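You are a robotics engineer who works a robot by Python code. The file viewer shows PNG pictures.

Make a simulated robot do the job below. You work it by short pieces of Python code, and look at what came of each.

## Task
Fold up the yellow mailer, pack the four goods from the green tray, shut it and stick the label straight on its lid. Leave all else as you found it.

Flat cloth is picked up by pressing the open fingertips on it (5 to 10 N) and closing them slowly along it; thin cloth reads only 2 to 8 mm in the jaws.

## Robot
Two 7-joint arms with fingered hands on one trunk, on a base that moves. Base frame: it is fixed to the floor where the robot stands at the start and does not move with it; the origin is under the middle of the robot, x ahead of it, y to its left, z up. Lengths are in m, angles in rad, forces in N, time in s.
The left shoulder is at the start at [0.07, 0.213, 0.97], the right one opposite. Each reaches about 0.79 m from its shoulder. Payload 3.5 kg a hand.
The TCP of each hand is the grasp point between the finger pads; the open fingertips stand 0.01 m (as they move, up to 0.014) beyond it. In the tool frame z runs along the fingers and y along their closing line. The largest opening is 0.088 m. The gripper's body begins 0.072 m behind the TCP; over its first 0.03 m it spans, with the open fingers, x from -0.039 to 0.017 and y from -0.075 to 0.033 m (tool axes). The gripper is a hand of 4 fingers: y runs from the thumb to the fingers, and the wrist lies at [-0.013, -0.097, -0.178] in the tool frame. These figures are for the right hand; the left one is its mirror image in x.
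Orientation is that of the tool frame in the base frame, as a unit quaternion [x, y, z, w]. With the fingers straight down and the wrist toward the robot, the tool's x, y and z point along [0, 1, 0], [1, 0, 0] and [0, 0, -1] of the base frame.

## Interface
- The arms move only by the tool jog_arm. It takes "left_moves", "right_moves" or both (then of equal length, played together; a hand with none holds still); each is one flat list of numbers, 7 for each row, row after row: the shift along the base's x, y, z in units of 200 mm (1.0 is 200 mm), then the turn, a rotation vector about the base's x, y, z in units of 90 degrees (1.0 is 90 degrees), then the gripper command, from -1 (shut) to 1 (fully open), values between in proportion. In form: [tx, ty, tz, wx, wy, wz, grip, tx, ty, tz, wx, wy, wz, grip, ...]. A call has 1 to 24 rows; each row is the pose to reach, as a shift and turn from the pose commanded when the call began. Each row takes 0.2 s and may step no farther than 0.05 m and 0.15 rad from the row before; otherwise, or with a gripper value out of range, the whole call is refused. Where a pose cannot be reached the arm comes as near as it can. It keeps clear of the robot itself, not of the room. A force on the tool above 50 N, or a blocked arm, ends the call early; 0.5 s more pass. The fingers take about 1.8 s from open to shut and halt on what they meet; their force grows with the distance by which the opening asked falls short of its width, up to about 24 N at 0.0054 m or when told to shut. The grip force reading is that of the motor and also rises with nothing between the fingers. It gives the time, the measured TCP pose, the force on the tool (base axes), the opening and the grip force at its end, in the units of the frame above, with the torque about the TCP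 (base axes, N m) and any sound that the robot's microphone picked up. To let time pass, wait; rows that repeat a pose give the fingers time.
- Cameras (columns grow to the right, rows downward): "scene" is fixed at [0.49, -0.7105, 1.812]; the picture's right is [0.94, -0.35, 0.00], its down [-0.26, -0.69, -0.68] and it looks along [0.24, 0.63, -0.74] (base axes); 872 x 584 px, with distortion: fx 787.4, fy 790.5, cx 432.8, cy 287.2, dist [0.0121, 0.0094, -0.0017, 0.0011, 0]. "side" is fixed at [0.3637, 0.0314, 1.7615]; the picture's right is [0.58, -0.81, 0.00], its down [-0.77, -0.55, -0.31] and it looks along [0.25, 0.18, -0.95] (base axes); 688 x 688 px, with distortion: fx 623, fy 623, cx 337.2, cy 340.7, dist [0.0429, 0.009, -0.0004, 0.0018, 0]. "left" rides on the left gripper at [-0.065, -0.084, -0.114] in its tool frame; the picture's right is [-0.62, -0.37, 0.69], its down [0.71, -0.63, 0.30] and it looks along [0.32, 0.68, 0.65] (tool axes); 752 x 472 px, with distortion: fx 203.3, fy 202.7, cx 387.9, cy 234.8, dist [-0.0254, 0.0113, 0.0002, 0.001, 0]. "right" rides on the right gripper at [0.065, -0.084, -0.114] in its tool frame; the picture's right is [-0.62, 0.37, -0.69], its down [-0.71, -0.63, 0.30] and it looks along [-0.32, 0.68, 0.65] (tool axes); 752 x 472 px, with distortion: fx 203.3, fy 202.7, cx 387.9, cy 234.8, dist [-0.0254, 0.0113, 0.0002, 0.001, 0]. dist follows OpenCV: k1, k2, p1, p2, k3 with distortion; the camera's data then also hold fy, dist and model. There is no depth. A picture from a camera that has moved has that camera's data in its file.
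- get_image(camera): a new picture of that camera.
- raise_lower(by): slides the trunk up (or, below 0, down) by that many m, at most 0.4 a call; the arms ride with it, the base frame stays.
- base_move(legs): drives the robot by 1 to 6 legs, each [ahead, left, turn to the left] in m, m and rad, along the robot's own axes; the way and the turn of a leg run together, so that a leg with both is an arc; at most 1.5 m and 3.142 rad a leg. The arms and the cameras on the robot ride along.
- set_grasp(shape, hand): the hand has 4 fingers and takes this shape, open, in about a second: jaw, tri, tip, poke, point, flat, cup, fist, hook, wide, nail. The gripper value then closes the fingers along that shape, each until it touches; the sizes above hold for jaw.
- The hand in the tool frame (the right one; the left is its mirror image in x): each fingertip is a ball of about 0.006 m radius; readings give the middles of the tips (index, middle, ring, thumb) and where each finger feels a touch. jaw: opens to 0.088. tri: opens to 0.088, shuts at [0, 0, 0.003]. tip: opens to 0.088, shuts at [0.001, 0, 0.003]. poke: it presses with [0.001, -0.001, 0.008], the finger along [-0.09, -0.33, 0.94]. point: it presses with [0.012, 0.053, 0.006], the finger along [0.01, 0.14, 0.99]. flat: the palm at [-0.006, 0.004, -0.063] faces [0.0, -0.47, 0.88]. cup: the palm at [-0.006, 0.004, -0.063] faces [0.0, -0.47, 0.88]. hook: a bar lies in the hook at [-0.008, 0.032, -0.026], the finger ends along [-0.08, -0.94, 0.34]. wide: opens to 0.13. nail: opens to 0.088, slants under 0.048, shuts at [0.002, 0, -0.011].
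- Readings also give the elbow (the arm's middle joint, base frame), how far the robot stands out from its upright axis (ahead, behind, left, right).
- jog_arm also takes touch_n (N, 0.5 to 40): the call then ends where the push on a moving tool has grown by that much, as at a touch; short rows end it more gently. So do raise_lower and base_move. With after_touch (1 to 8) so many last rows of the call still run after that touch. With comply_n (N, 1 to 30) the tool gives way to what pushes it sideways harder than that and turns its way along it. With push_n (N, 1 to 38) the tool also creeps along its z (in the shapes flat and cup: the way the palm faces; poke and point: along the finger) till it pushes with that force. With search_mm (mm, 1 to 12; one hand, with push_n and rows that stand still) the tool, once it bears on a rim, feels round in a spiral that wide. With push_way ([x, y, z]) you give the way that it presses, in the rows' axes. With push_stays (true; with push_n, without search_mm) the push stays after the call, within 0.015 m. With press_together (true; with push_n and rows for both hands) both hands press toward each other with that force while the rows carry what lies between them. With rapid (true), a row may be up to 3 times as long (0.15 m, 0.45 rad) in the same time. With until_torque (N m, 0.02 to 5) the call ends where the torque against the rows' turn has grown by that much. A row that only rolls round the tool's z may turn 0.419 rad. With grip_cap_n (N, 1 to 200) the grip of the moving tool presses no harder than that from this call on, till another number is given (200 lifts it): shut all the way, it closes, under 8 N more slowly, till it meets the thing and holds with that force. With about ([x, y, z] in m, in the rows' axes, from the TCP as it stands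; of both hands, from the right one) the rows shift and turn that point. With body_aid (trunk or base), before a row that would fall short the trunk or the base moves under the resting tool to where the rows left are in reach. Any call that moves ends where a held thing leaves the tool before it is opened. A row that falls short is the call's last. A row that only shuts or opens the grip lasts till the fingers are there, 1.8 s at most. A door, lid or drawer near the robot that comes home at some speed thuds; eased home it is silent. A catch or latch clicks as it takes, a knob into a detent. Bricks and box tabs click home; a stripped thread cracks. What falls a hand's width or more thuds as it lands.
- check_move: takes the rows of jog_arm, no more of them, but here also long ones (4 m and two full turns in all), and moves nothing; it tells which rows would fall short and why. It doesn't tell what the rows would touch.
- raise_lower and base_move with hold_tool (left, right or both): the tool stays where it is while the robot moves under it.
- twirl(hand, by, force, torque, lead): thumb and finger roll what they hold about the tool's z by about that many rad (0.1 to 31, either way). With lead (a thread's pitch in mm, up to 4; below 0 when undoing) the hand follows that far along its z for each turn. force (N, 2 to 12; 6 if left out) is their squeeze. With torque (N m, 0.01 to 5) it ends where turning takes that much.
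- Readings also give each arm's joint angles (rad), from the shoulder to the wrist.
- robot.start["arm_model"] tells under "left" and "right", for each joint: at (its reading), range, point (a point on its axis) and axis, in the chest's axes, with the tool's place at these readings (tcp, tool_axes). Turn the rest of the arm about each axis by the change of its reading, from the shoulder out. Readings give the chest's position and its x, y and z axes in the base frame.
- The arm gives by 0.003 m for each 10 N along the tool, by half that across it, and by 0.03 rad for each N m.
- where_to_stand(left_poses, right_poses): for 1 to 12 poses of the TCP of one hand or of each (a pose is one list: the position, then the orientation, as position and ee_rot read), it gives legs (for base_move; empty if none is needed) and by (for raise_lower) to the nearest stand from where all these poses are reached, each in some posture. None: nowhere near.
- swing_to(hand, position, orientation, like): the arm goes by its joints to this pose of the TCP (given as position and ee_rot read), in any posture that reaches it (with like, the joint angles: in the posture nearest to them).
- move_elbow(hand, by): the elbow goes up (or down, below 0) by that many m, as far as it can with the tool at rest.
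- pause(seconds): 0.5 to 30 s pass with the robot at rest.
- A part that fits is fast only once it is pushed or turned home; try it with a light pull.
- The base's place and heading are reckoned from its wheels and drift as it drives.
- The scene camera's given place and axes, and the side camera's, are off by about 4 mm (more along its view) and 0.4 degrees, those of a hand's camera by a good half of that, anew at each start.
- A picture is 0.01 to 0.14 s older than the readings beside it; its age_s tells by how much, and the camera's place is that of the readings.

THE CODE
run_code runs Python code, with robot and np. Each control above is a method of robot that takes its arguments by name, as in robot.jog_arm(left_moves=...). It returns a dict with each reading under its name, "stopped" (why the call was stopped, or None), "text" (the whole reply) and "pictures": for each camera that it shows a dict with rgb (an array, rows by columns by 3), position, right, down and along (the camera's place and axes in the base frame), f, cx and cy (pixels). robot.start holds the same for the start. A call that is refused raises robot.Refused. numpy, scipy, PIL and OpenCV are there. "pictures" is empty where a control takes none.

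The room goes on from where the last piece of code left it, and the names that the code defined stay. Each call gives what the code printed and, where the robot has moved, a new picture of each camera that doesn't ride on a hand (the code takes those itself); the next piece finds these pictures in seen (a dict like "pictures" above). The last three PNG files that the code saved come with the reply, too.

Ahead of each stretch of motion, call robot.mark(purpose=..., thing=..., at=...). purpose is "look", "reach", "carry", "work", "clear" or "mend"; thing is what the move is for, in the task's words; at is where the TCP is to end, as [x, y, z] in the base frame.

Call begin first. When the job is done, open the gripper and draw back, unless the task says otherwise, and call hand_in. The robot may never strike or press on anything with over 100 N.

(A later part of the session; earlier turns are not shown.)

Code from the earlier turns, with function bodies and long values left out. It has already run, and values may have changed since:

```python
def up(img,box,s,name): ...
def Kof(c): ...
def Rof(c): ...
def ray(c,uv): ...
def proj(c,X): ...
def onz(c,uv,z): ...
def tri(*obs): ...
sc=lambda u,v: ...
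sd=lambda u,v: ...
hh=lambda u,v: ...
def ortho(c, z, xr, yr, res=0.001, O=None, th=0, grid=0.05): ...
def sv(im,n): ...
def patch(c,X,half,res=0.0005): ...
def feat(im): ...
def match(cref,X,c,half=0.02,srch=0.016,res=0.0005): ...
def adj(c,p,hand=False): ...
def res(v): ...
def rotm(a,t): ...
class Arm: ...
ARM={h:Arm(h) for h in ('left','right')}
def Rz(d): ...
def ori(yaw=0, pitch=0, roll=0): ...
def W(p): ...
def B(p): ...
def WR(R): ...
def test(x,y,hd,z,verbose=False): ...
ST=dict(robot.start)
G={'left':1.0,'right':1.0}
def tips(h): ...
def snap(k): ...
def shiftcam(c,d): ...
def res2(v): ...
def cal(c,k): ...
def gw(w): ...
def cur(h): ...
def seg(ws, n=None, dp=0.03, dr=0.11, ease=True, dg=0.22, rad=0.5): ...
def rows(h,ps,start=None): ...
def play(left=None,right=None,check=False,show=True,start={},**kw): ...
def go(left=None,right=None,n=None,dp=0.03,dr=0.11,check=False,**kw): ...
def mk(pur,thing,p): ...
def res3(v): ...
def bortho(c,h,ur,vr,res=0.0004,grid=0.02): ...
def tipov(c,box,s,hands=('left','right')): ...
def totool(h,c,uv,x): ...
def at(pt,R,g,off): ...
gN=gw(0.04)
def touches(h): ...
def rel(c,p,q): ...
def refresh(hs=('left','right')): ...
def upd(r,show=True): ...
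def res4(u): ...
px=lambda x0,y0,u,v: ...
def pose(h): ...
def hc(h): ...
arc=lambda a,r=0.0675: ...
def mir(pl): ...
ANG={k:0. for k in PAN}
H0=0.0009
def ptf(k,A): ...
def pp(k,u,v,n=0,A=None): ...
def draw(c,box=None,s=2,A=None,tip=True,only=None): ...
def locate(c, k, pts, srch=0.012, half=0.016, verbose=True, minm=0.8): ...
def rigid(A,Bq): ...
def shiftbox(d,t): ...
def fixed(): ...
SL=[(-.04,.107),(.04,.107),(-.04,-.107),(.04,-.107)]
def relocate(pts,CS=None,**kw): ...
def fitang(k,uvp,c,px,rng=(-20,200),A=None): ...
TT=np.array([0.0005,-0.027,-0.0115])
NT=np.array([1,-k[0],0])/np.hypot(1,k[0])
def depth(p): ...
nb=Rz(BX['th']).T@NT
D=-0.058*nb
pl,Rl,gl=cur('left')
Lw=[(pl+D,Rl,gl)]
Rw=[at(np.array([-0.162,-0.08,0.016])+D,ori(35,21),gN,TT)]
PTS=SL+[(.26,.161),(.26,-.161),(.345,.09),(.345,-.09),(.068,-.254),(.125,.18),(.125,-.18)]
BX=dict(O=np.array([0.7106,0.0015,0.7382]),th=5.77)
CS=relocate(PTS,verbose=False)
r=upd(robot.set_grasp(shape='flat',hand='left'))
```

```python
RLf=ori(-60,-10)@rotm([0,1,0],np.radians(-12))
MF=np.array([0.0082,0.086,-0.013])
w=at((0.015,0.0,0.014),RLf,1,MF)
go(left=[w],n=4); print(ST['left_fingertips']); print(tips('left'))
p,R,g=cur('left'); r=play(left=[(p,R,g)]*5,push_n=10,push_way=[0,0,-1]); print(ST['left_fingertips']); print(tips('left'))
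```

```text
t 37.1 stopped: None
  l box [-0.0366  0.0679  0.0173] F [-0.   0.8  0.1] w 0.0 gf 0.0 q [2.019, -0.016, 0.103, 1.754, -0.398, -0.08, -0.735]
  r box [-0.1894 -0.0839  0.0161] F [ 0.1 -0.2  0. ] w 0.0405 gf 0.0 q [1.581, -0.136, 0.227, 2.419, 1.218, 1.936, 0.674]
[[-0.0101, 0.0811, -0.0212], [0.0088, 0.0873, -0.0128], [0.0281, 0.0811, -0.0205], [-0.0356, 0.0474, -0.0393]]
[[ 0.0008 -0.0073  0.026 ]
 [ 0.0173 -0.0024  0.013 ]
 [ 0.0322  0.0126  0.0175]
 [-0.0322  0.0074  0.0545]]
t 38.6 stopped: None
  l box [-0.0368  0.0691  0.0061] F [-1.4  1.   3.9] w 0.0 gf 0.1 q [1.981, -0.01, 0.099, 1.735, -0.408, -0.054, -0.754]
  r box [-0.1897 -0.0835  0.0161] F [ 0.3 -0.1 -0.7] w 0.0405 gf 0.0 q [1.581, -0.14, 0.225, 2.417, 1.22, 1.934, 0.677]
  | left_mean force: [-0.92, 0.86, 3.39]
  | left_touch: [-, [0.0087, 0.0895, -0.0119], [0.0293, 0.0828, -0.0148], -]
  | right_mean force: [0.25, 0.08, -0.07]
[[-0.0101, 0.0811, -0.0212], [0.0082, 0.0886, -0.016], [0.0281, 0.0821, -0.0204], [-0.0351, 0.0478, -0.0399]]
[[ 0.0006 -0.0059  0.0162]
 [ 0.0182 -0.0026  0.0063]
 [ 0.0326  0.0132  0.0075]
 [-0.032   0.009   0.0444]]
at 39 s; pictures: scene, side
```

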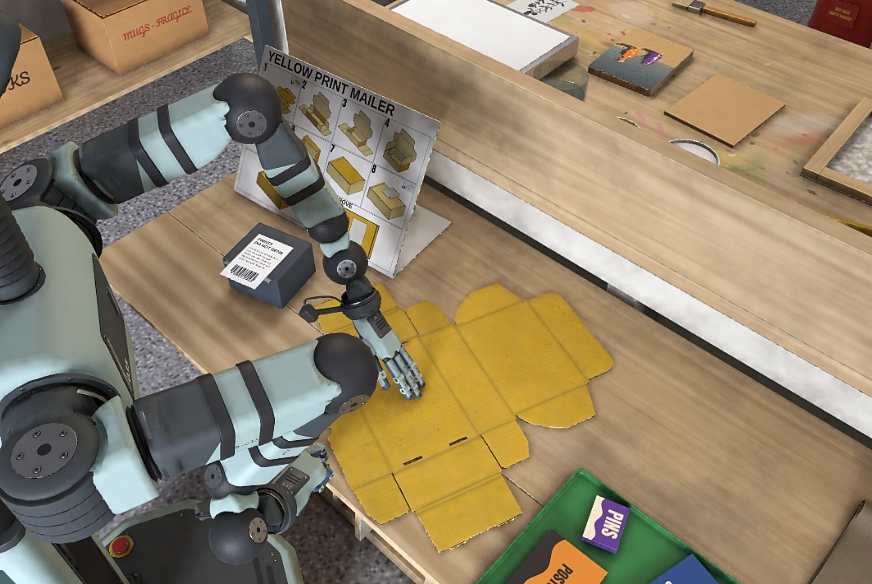

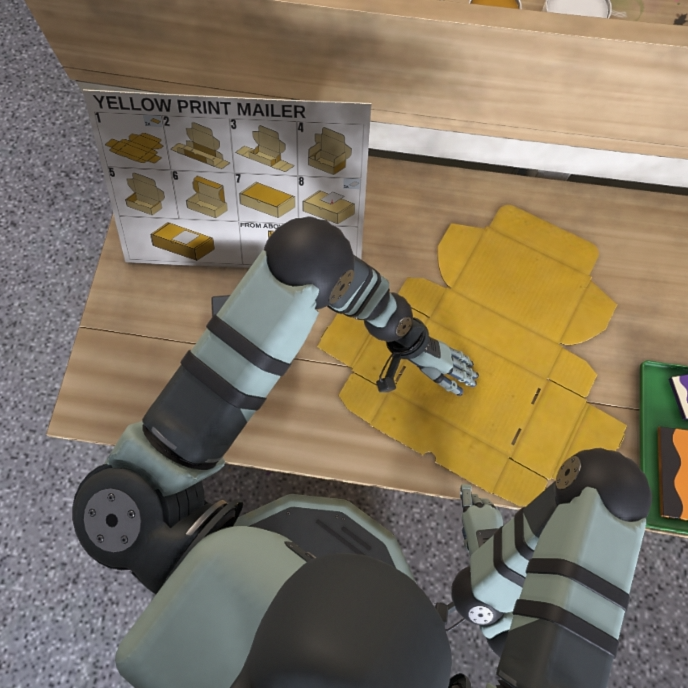

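```python
p,R,g=cur('left'); mk('work','yellow mailer',p+D)
r=play(left=[(p,R,g)]+seg([(p,R,g),(p+D,R,g)],9)+[(p+D,R,g)]*2,push_n=7,push_way=[0,0,-1],push_stays=True)
shiftbox(D,0); keep=dict(O=BX['O'].copy(),th=BX['th'])
CS=relocate(PTS,srch=0.025)
sv(draw(CS['scene'],(230,270,640,584),3.5),'a.png'); sv(draw(hc('right'),None,2),'b.png')
```

```text
t 41.1 stopped: None
  l box [-0.0873  0.047   0.0044] F [3.4 0.5 7.3] w 0.0 gf 0.0 q [2.016, -0.07, 0.15, 1.922, -0.379, 0.136, -0.744]
  r box [-0.1894 -0.0837  0.0161] F [-1.  -0.7  0.8] w 0.0405 gf 0.0 q [1.581, -0.138, 0.225, 2.417, 1.218, 1.934, 0.675]
  | left_mean force: [3.09, 0.91, 8.57]
  | left_still pressing with: 7
  | left_touch: [-, [0.0089, 0.0902, -0.0126], [0.0283, 0.0819, -0.016], -]
  | right_mean force: [0.2, -0.04, -0.04]
box now {'O': array([ 0.6582, -0.025 ,  0.7382]), 'th': np.float64(5.824562590101161)}
(-0.04, 0.107) 0.16 [11.5  1.5]; (0.04, 0.107) 0.49 [24.  15.5]; (-0.04, -0.107) 0.65 [-24.5  11. ]; (0.04, -0.107) 0.67 [5. 8.]; (0.26, 0.161) 0.67 [17.5 16. ]; (0.26, -0.161) 0.68 [16. 15.]; (0.345, 0.09) 0.75 [19.  4.]; (0.345, -0.09) 0.75 [-20.5 -10. ]; (0.068, -0.254) 0.64 [ 25. -15.]; (0.125, 0.18) 0.68 [15.  16.5]; (0.125, -0.18) 0.67 [25.  15.5]; (-0.04, 0.107) 0.32 [-17.5  24. ]; (0.04, 0.107) 0.55 [-20.   -1.5]; (-0.04, -0.107) 0.68 [-20.  11.]; (0.04, -0.107) 0.65 [3.5 8. ]; (0.26, 0.161) 0.66 [ 8.5 16. ]; (0.26, -0.161) 0.73 [25.  15.5]; (0.345, 0.09) 0.75 [19.  2.]; (0.345, -0.09) 0.78 [-19.  -6.]; (0.068, -0.254) 0.58 [25.  12.5]; (0.125, 0.18) 0.68 [25.  16.5]; (0.125, -0.18) 0.72 [25.  15.5]; Traceback (most recent call last):
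  File "code37", line 5, in <module>
    CS=relocate(PTS,srch=0.025)
  File "code28", line 57, in relocate
    A=np.vstack([x[0] for x in r]);Bq=np.vstack([x[1] for x in r]); d,t=rigid(A,Bq); print('\nshift',d*1000,t,len(A)); shiftbox(d,t); return CS
ValueError: need at least one array to concatenate
at 41 s; pictures: scene, side
```

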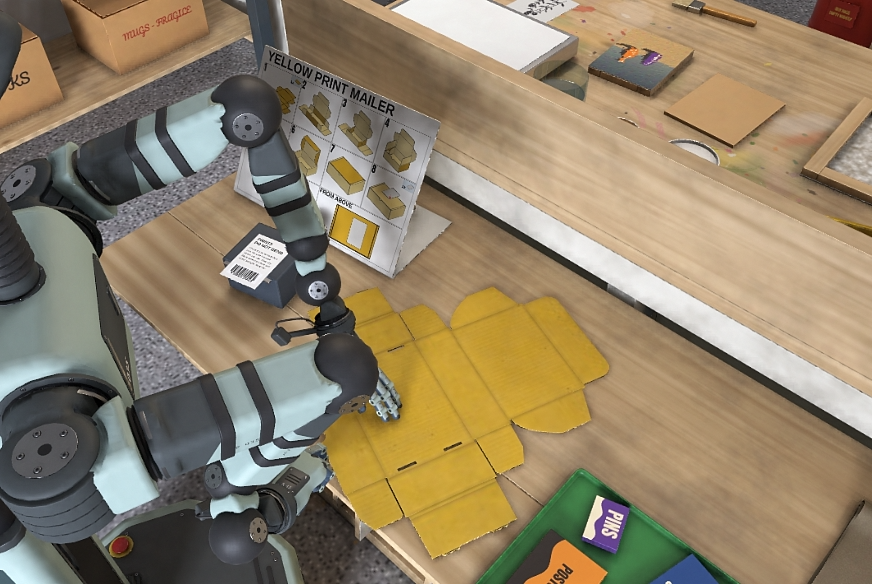

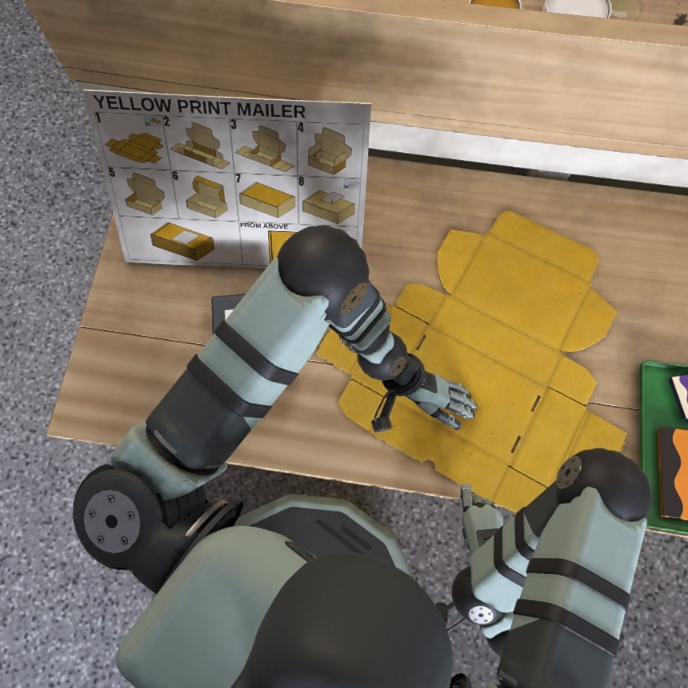

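```python
BX=dict(O=np.array([0.70,-0.002,0.7382]),th=5.8)
CS=relocate(PTS,srch=0.02,verbose=False); CS=relocate(PTS,CS,verbose=False)
print([round(depth(p),4) for p in[(-.142,-.11,0),(-.138,-.156,0),(-.125,-.18,0),(-.068,-.254,0)]])
sv(np.hstack([bortho(CS[k],0,(-0.2,0.1),(-0.3,0),0.0004) for k in CS]),'a.png'); sv(draw(hc('right'),(250,100,550,472),3.3),'b.png')
print(tips('right'),tips('left'))
```

```text
shift [-1.3317 -2.6374] -0.0685426229198518 20
box now {'O': array([ 0.6989, -0.0048,  0.7382]), 'th': np.float64(5.731457377080148)}

shift [-0.0287 -0.0912] 0.005907302554214724 20
box now {'O': array([ 0.6989, -0.0049,  0.7382]), 'th': np.float64(5.737364679634363)}
[np.float64(0.0057), np.float64(-0.0071), np.float64(-0.0036), np.float64(0.023)]
[[-0.162  -0.0665  0.0354]
 [-0.1873 -0.0945  0.0511]
 [-0.1838 -0.1089  0.0565]
 [-0.2034 -0.0954  0.018 ]] [[-0.0375 -0.0227  0.0154]
 [-0.0183 -0.0203  0.0063]
 [-0.0064 -0.0022  0.0069]
 [-0.0706 -0.008   0.0432]]
at 41 s; pictures: a.png, b.png
```

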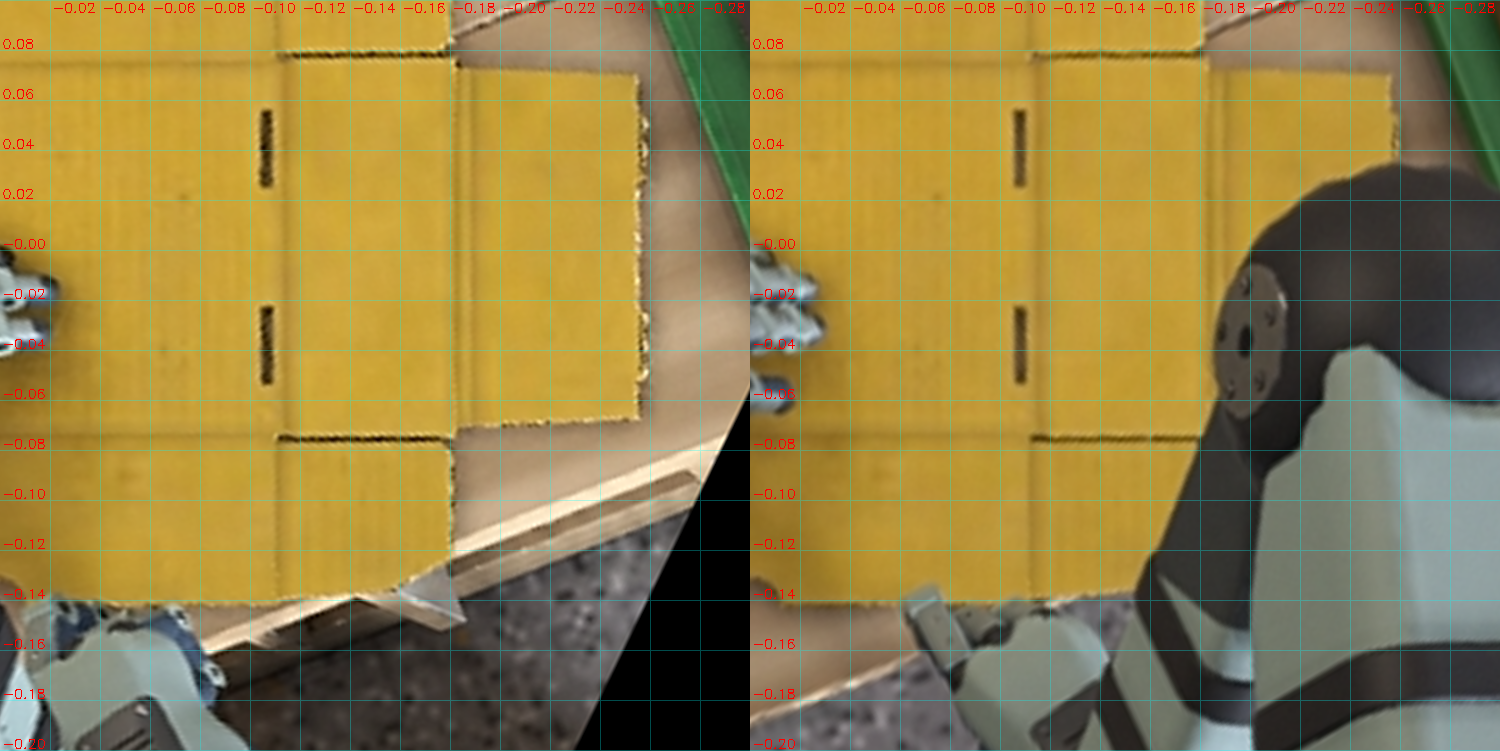

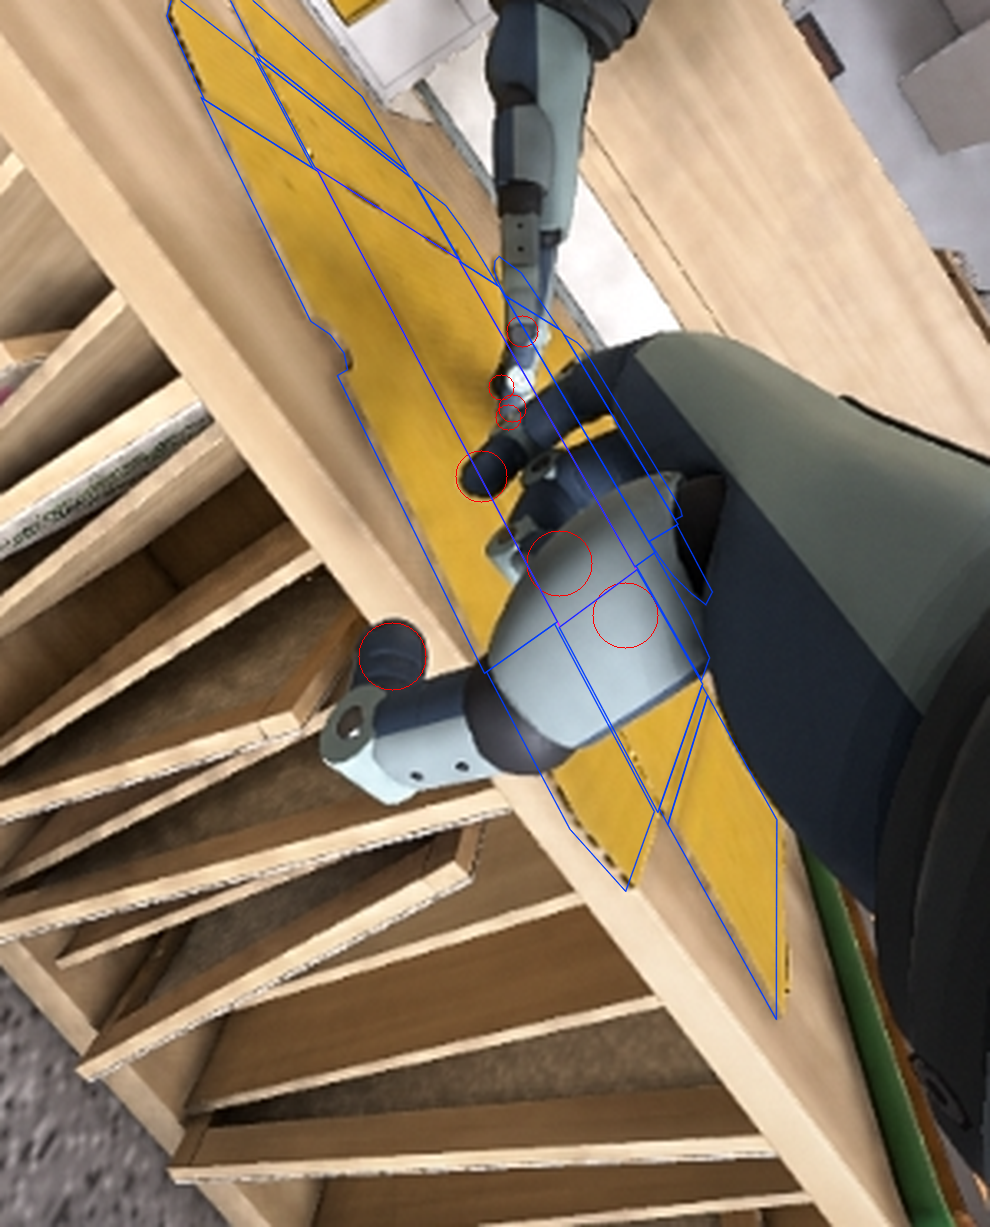

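```python
nb=Rz(BX['th']).T@NT
RLf=ori(-78,-10)@rotm([0,1,0],np.radians(-12)); MF=np.array([0.0085,0.0875,-0.013])
pl,Rl,_=cur('left'); padnow=pl+Rl@MF
Lw=[at(padnow+[0.005,0.003,0.018],Rl,1,MF),at((0.022,0.012,0.02),RLf,1,MF),at((0.025,0.015,0.012),RLf,1,MF)]
RE=ori(32,24); e0=np.array([-0.138,-0.156,0])
Rw=[at(e0-0.02*nb+[0,0,0.012],RE,gN,TT),at(e0-0.012*nb+[0,0,-0.0095],RE,gN,TT)]
go(left=Lw,right=Rw,check=True)
```

```text
every row is in reach
left fingertips at the last pose, as now bent (base frame): [[0.699, 0.012, 0.757], [0.719, 0.01, 0.747], [0.733, 0.024, 0.748], [0.673, 0.032, 0.787]]
right fingertips at the last pose, as now bent (base frame): [[0.604, -0.15, 0.749], [0.578, -0.179, 0.763], [0.583, -0.194, 0.768], [0.565, -0.179, 0.729]]
at 41 s; pictures: scene, side
```

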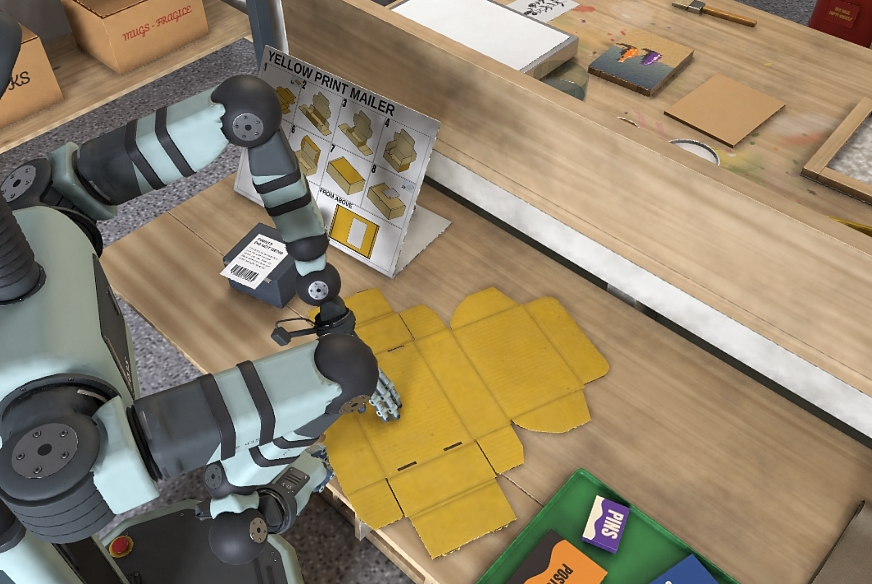

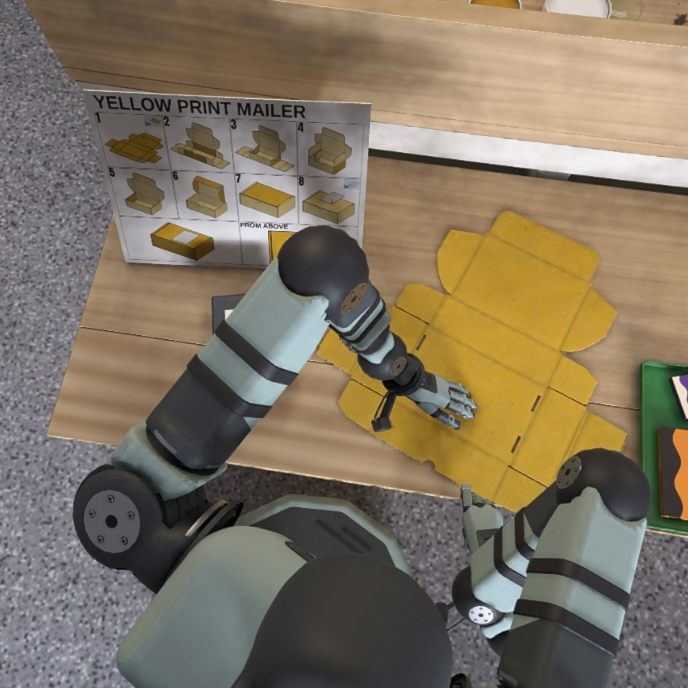

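```python
mk('reach','mailer front wall',Rw[-1][0])
go(left=Lw,right=Rw,n=10)
p,R,g=cur('left'); r=play(left=[(p,R,g)]*4,push_n=11,push_way=[0,0,-1],push_stays=True,show=False)
p,R,g=cur('right'); r=play(right=[(p+nb*0.002*i,R,g) for i in range(1,9)],touch_n=2)
print(tips('right'),[round(depth(t),4) for t in tips('right')],tips('left'))
sv(draw(hc('right'),(250,150,500,400),4),'b.png')
```

```text
t 43.5 stopped: None
  l box [-0.0082  0.0996  0.0131] F [ 0.6  0.3 -0.1] w 0.0 gf 0.1 q [1.937, -0.007, 0.031, 1.531, -0.499, -0.393, -0.967]
  r box [-0.1245 -0.146  -0.0091] F [-0.2  0.6  0.7] w 0.0405 gf 0.1 q [1.468, -0.298, -0.209, 2.147, 1.107, 2.002, 1.065]
t 47.3 stopped: stopped in row 8 (right hand): the force on the tool changed by as much as was asked; the commanded pose now lies on the row's line, as far along as the tool got
  l box [-0.0056  0.0993  0.0059] F [-0.6  1.7  9.6] w 0.0 gf 0.1 q [1.909, 0.005, 0.031, 1.515, -0.513, -0.37, -0.99]
  r box [-0.1113 -0.1398 -0.0094] F [-1.7  0.1  0.3] w 0.0405 gf 0.0 q [1.478, -0.309, -0.19, 2.108, 1.206, 1.967, 1.162]
  | left_still pressing with: 11
  | left_touch: [-, [0.0103, 0.0904, -0.0151], [0.0284, 0.0828, -0.0178], -]
  | right_touch: [-, -, -, [-0.0025, -0.0223, -0.0043]]
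[[-0.0957 -0.1287  0.0109]
 [-0.1232 -0.1556  0.0248]
 [-0.1207 -0.1703  0.0299]
 [-0.1363 -0.1543 -0.0106]] [np.float64(0.0422), np.float64(0.0069), np.float64(0.0039), np.float64(-0.0049)] [[ 0.0054  0.016   0.0143]
 [ 0.0258  0.0125  0.0067]
 [ 0.0417  0.0233  0.0065]
 [-0.0205  0.0401  0.0432]]
at 47 s; pictures: scene, side, b.png
```

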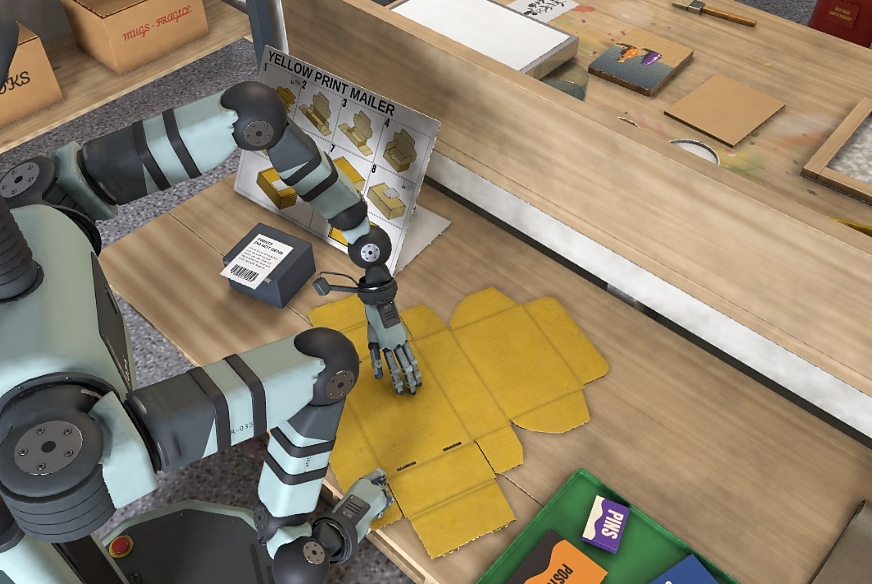

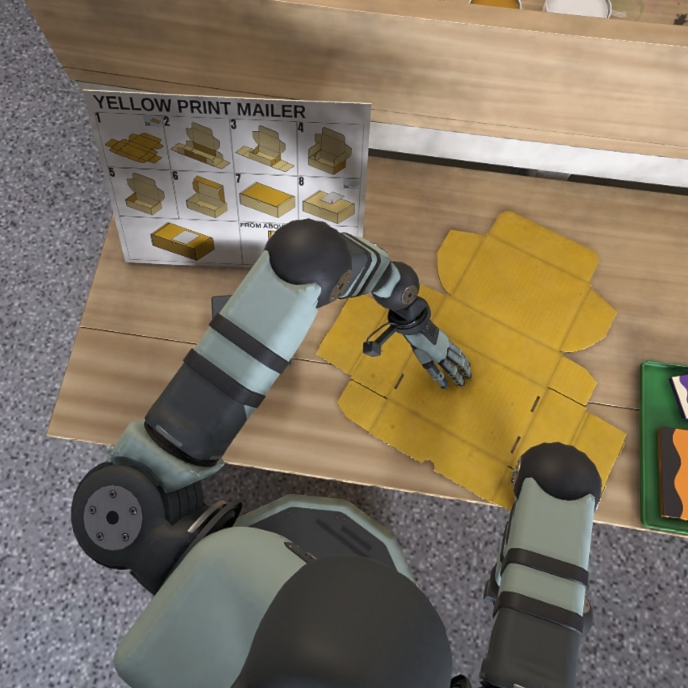

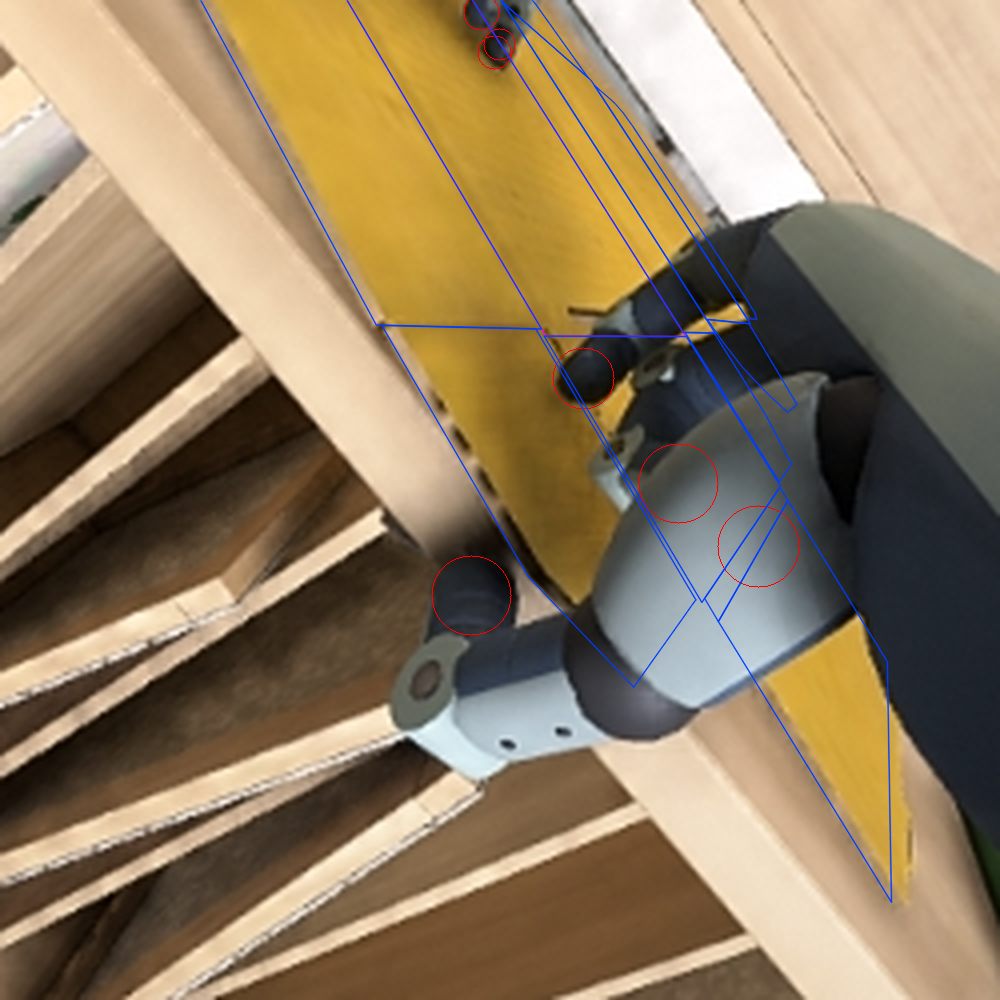

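```python
p,R,g=cur('right'); t0=p+R@TT; print(t0)
ws=[(p,R,g),at(t0-0.0015*nb+[0,0,0.002],RE,g,TT),at(t0-0.0015*nb+[0,0,0.017],RE,g,TT),at((-0.135,-0.146,0.0095),ori(30,22),g,TT),at((-0.132,-0.125,0.011),ori(28,20),g,TT),at((-0.131,-0.085,0.012),ori(25,18),g,TT)]
ps=seg(ws,16,dp=0.008,ease=False,rad=0.3); ps+=[ps[-1]]*4
mk('work','mailer front wall',ps[-1][0])
r=play(right=ps); print(tips('right'))
sv(draw(hc('right'),(150,50,500,400),3.5,A={'F':18}),'b.png')
```

```text
[-0.1364 -0.1549 -0.0099]
t 50.8 stopped: None
  l box [-0.0035  0.0985  0.0074] F [ 1.7  2.  12.3] w 0.0 gf 0.1 q [1.909, 0.014, 0.031, 1.513, -0.517, -0.363, -0.988]
  r box [-0.1067 -0.0864  0.0094] F [-2.9 -4.4 -3.8] w 0.0414 gf 0.2 q [1.614, -0.398, 0.093, 2.222, 1.45, 1.651, 1.3]
  | left_still pressing with: 11
  | left_touch: [-, [0.0103, 0.0891, -0.0115], [0.0283, 0.0812, -0.0137], -]
  | right_touch: [-, -, -, [0.0044, -0.0236, -0.015]]
  | right hand out of reach, approached as far as the arm can: row 15 (row 15: joint 2, 5 at its end (1 is at the shoulder); short by 0.006 m and 0.017 rad)
[[-0.0885 -0.0762  0.0279]
 [-0.1175 -0.0994  0.0451]
 [-0.1162 -0.114   0.0507]
 [-0.1339 -0.096   0.0123]]
at 51 s; pictures: scene, side, b.png
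```

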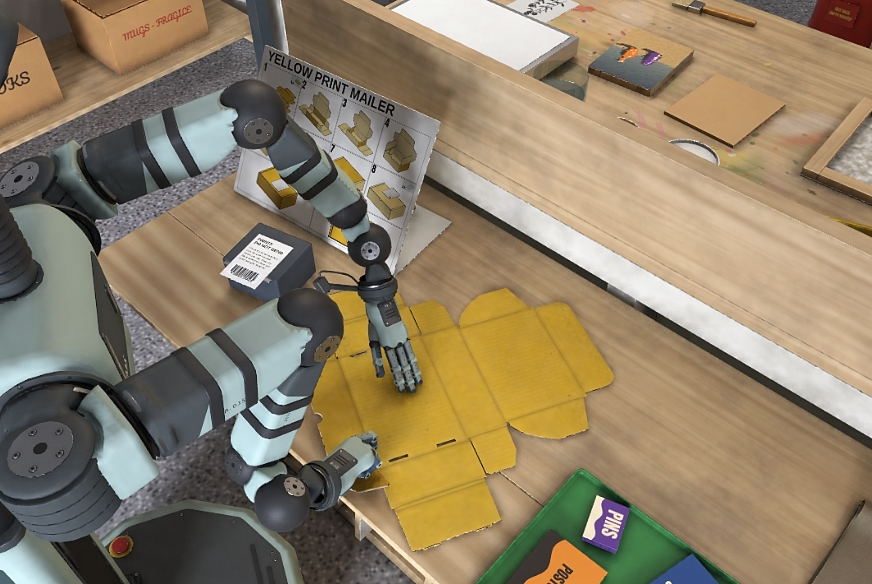

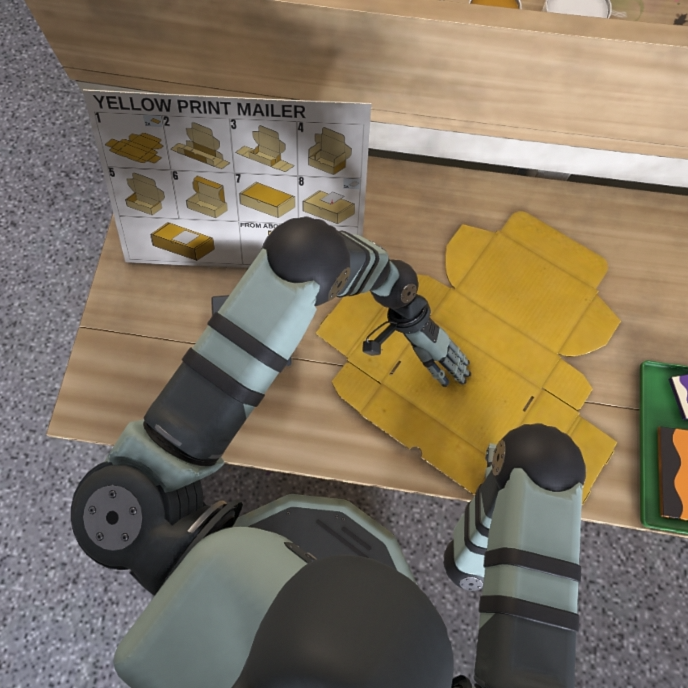

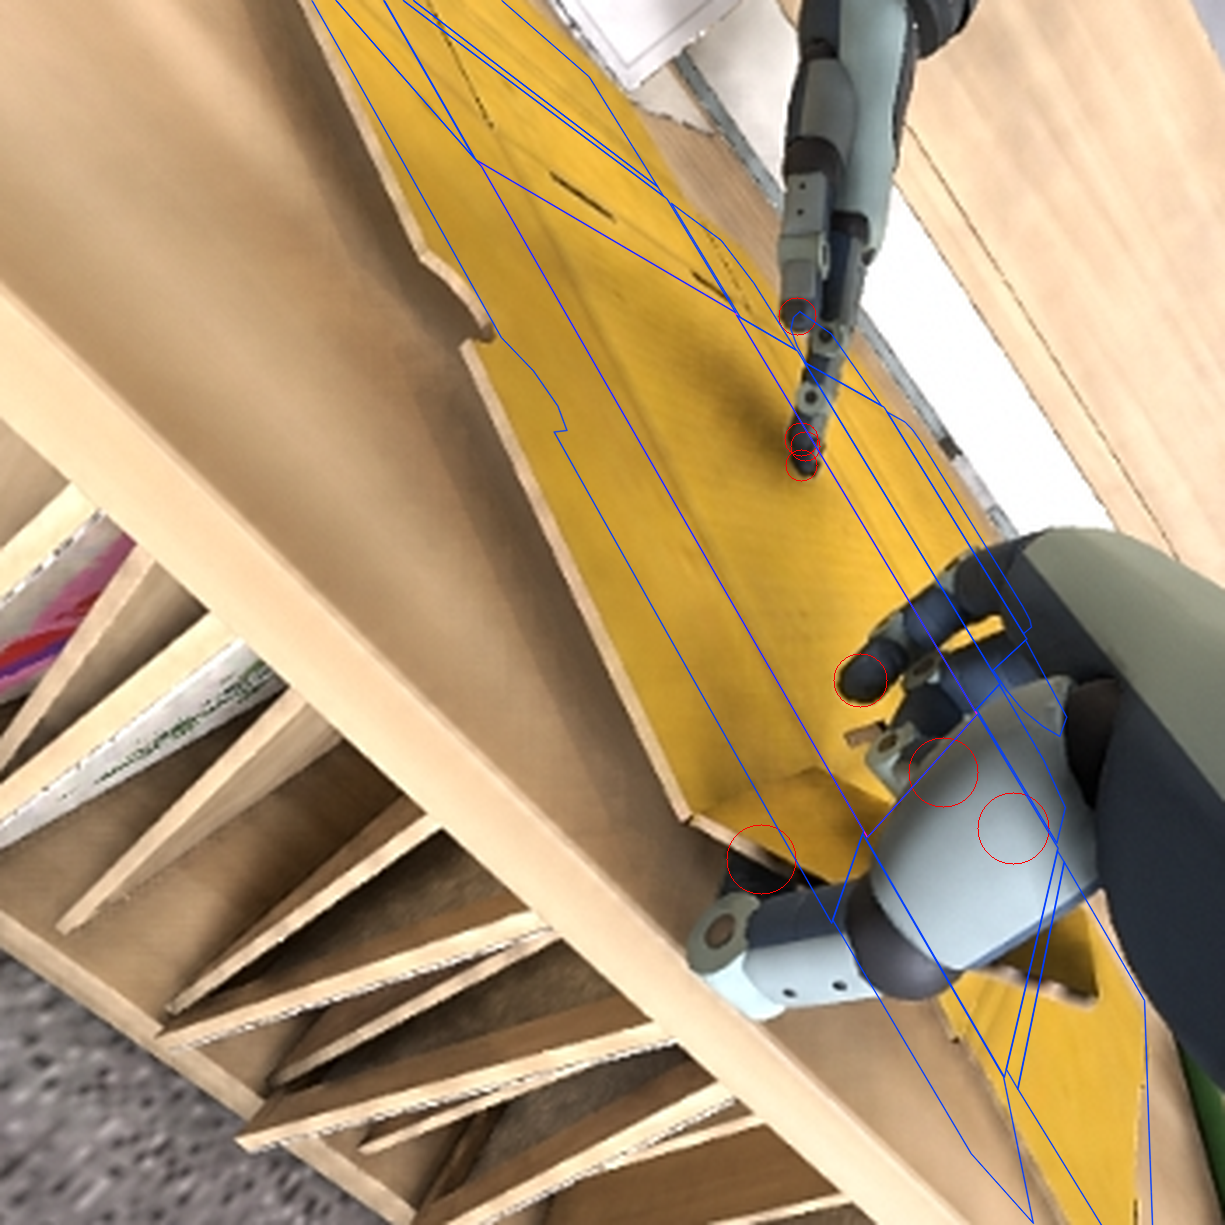

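```python
BX=dict(O=np.array([0.70,0.010,0.7382]),th=-0.5)
PTS=[(.04,.107),(-.04,.107),(-.04,-.107),(.04,-.107),(.26,.161),(.26,-.161),(.345,.09),(.345,-.09),(.068,-.254),(.125,.18),(.125,-.18)]
CS=relocate(PTS,srch=0.02,verbose=False); CS=relocate(PTS,CS,verbose=False)
c=hc('right'); f=lambda u,v:(150+u/3.5-.5,50+v/3.5-.5)
print(fitang('F',(-.142,-.0105,.0008),c,f(470,340)),fitang('F',(-.142,.0105,.0008),c,f(428,252)),fitang('F',(-.142,-.11,.0008),c,f(690,812)))
ANG['F']=9; print(fitang('eFR',(-.125,-.18,.0008),c,f(1098,995)),fitang('eFR',(-.0775,-.18,.0008),c,f(1090,900)))
ANG['eFR']=33
print(tips('right'),tips('left'))
sv(draw(c,(150,50,500,400),3.5),'b.png');sv(draw(CS['scene'],(280,270,640,570),4),'a.png')
```

```text
shift [ 2.4945 -0.6305] 0.32654296328036064 17
box now {'O': array([0.7025, 0.0093, 0.7382]), 'th': np.float64(-0.17345703671963936)}

shift [0.0518 0.0653] 0.007621382439910903 17
box now {'O': array([0.7025, 0.0094, 0.7382]), 'th': np.float64(-0.16583565427972846)}
(np.float64(10.0), np.float64(0.7)) (np.float64(10.25), np.float64(1.2)) (np.float64(10.25), np.float64(1.4))
(np.float64(37.0), np.float64(4.7)) (np.float64(38.0), np.float64(3.7))
[[-0.0838 -0.0992  0.0279]
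 [-0.1103 -0.1252  0.0451]
 [-0.1074 -0.1397  0.0507]
 [-0.1269 -0.1235  0.0123]] [[ 0.003   0.0018  0.0165]
 [ 0.0211  0.0021  0.0055]
 [ 0.0367  0.0152  0.0058]
 [-0.0255  0.0232  0.0451]]
at 51 s; pictures: b.png, a.png
```

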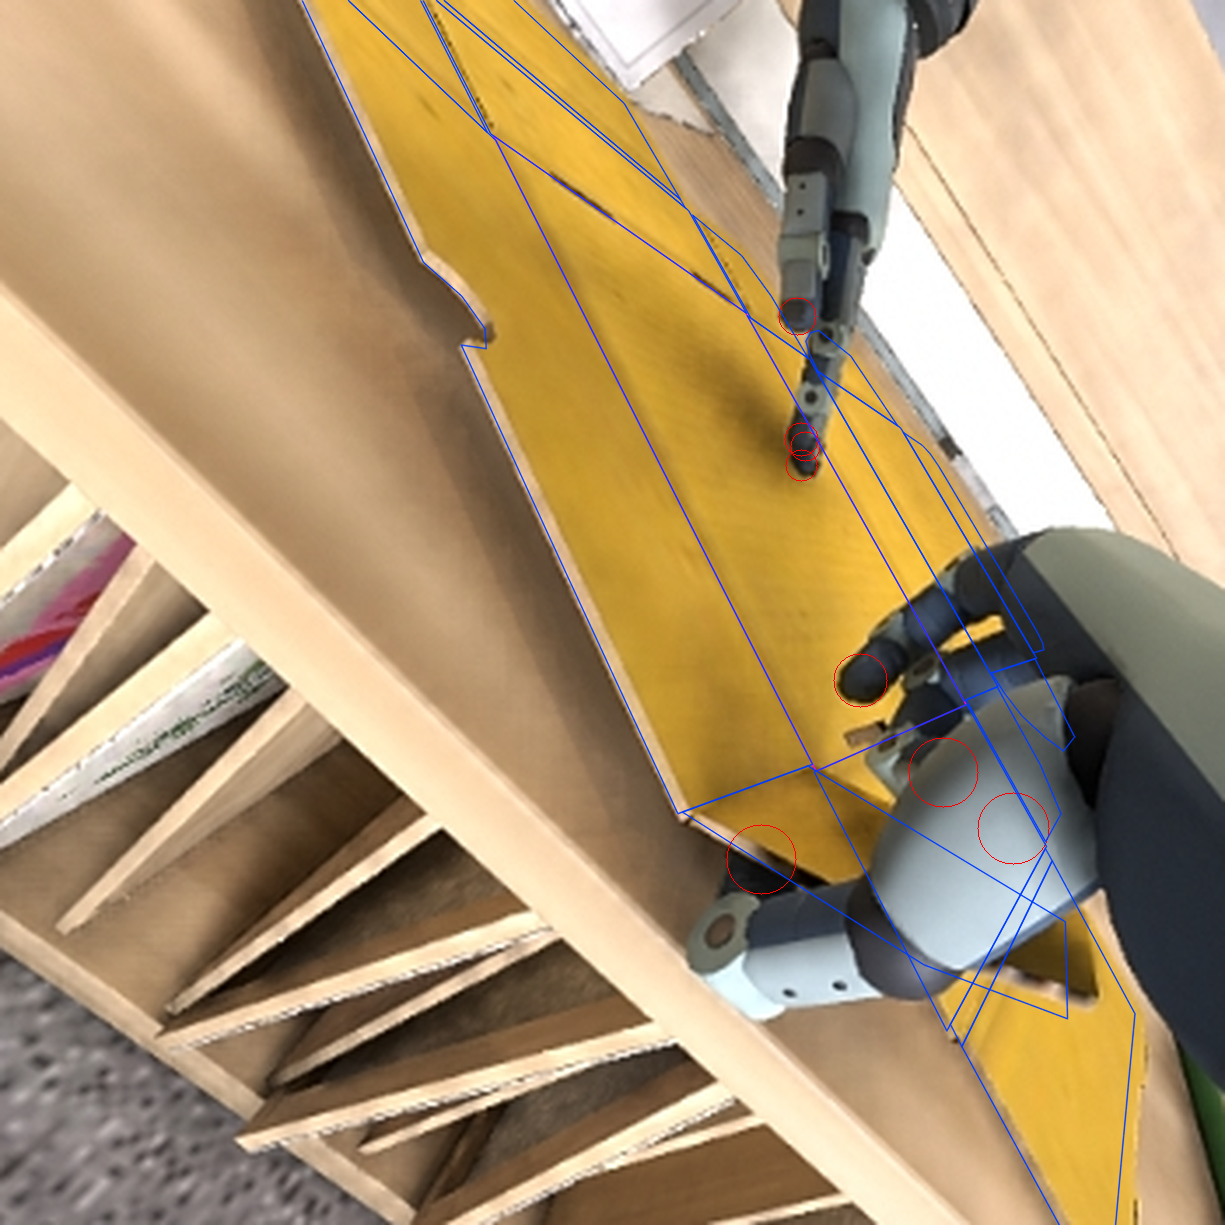

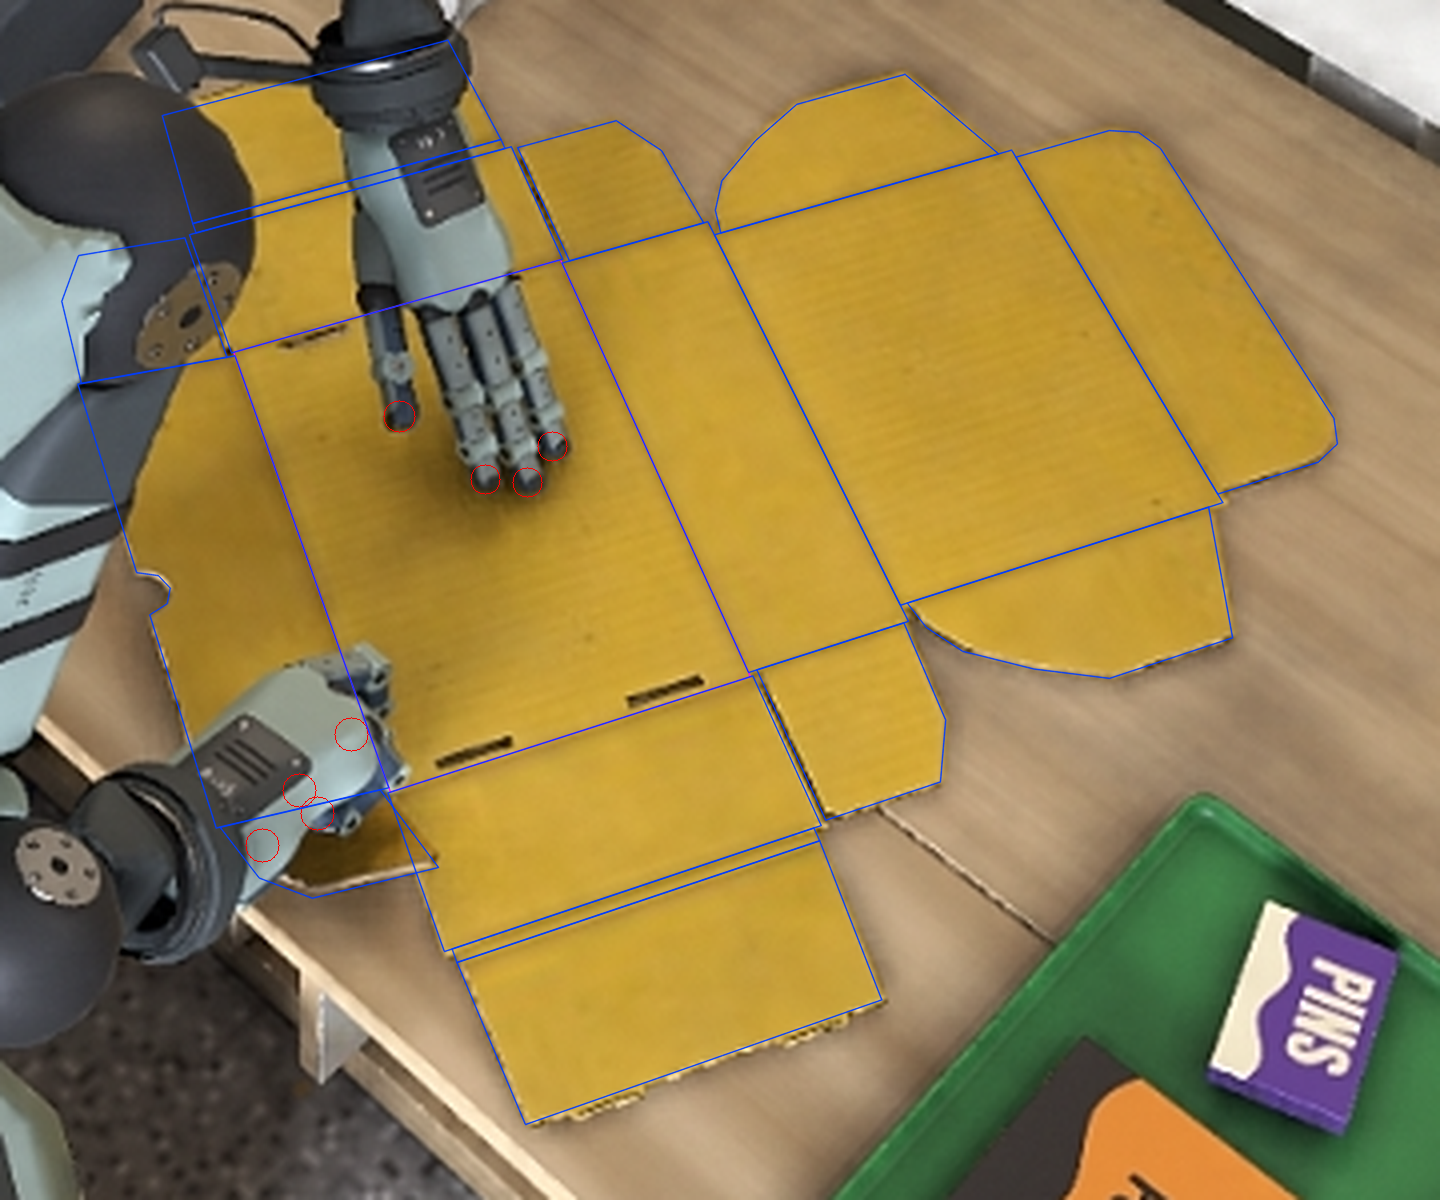

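```python
ANG['F']=10; ANG['eFR']=37
p,R,g=cur('left'); play(left=[(p,R,g)]*2,push_n=16,push_way=[0,0,-1],push_stays=True,show=False)
def fa(a,v,r=0.055): return np.array([-0.074-r*np.cos(np.radians(a)),v,H0+r*np.sin(np.radians(a))])
ws=[cur('right')]+[at(fa(a,-0.1235),ori(30,pt),gN,TT) for a,pt in((20,16),(29,13),(38,10))]
ps=seg(ws,7,ease=False,rad=0.1); ps+=[ps[-1]]*4
play(right=ps,check=True)
mk('work','mailer front wall',ps[-1][0])
r=play(right=ps); print(tips('right'),tips('left'))
CS=relocate(PTS,verbose=False)
sv(draw(hc('right'),(150,50,500,400),3.5,A={'F':35}),'b.png')
```

```text
right hand would fall short: row 2, 3, 4, 5, 6, 7, 8, 9, 10, 11 (row 2: joint 2, 5 at its end (1 is at the shoulder); short by 0.004 m and 0.035 rad; another posture of the arm reaches the last pose; with body_aid the robot looks for a place from which the rows are in reach)
right fingertips at the last pose, as now bent (base frame): [[0.629, -0.086, 0.782], [0.604, -0.11, 0.804], [0.608, -0.124, 0.811], [0.582, -0.109, 0.774]]
t 52.6 stopped: None
  l box [-0.0181  0.0855  0.0041] F [-0.1  4.9 15.4] w 0.0 gf 0.0 q [1.901, 0.016, 0.031, 1.511, -0.52, -0.356, -0.993]
  r box [-0.1012 -0.11    0.0116] F [ 0.2 -2.7 -3.4] w 0.0418 gf 0.0 q [1.628, -0.405, 0.106, 2.239, 1.45, 1.628, 1.306]
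  | left_still pressing with: 16
  | left_touch: [-, [0.0089, 0.0908, -0.0146], [0.0271, 0.0829, -0.0171], -]
  | right_touch: [-, -, -, [0.0055, -0.0241, -0.014]]
  | right hand out of reach, approached as far as the arm can: row 2 (row 2: joint 2, 5 at its end (1 is at the shoulder); short by 0.003 m and 0.035 rad)
[[-0.0839 -0.0981  0.03  ]
 [-0.1106 -0.1236  0.0474]
 [-0.1079 -0.1381  0.0531]
 [-0.1278 -0.1219  0.013 ]] [[ 0.002   0.004   0.0138]
 [ 0.0212  0.0014  0.0051]
 [ 0.0368  0.0146  0.0059]
 [-0.0266  0.0255  0.0421]]

shift [-0.2223  1.0001] -0.7047989744191624 18
box now {'O': array([0.7023, 0.0104, 0.7382]), 'th': np.float64(-0.8706346286988909)}
at 53 s; pictures: scene, side, b.png
```

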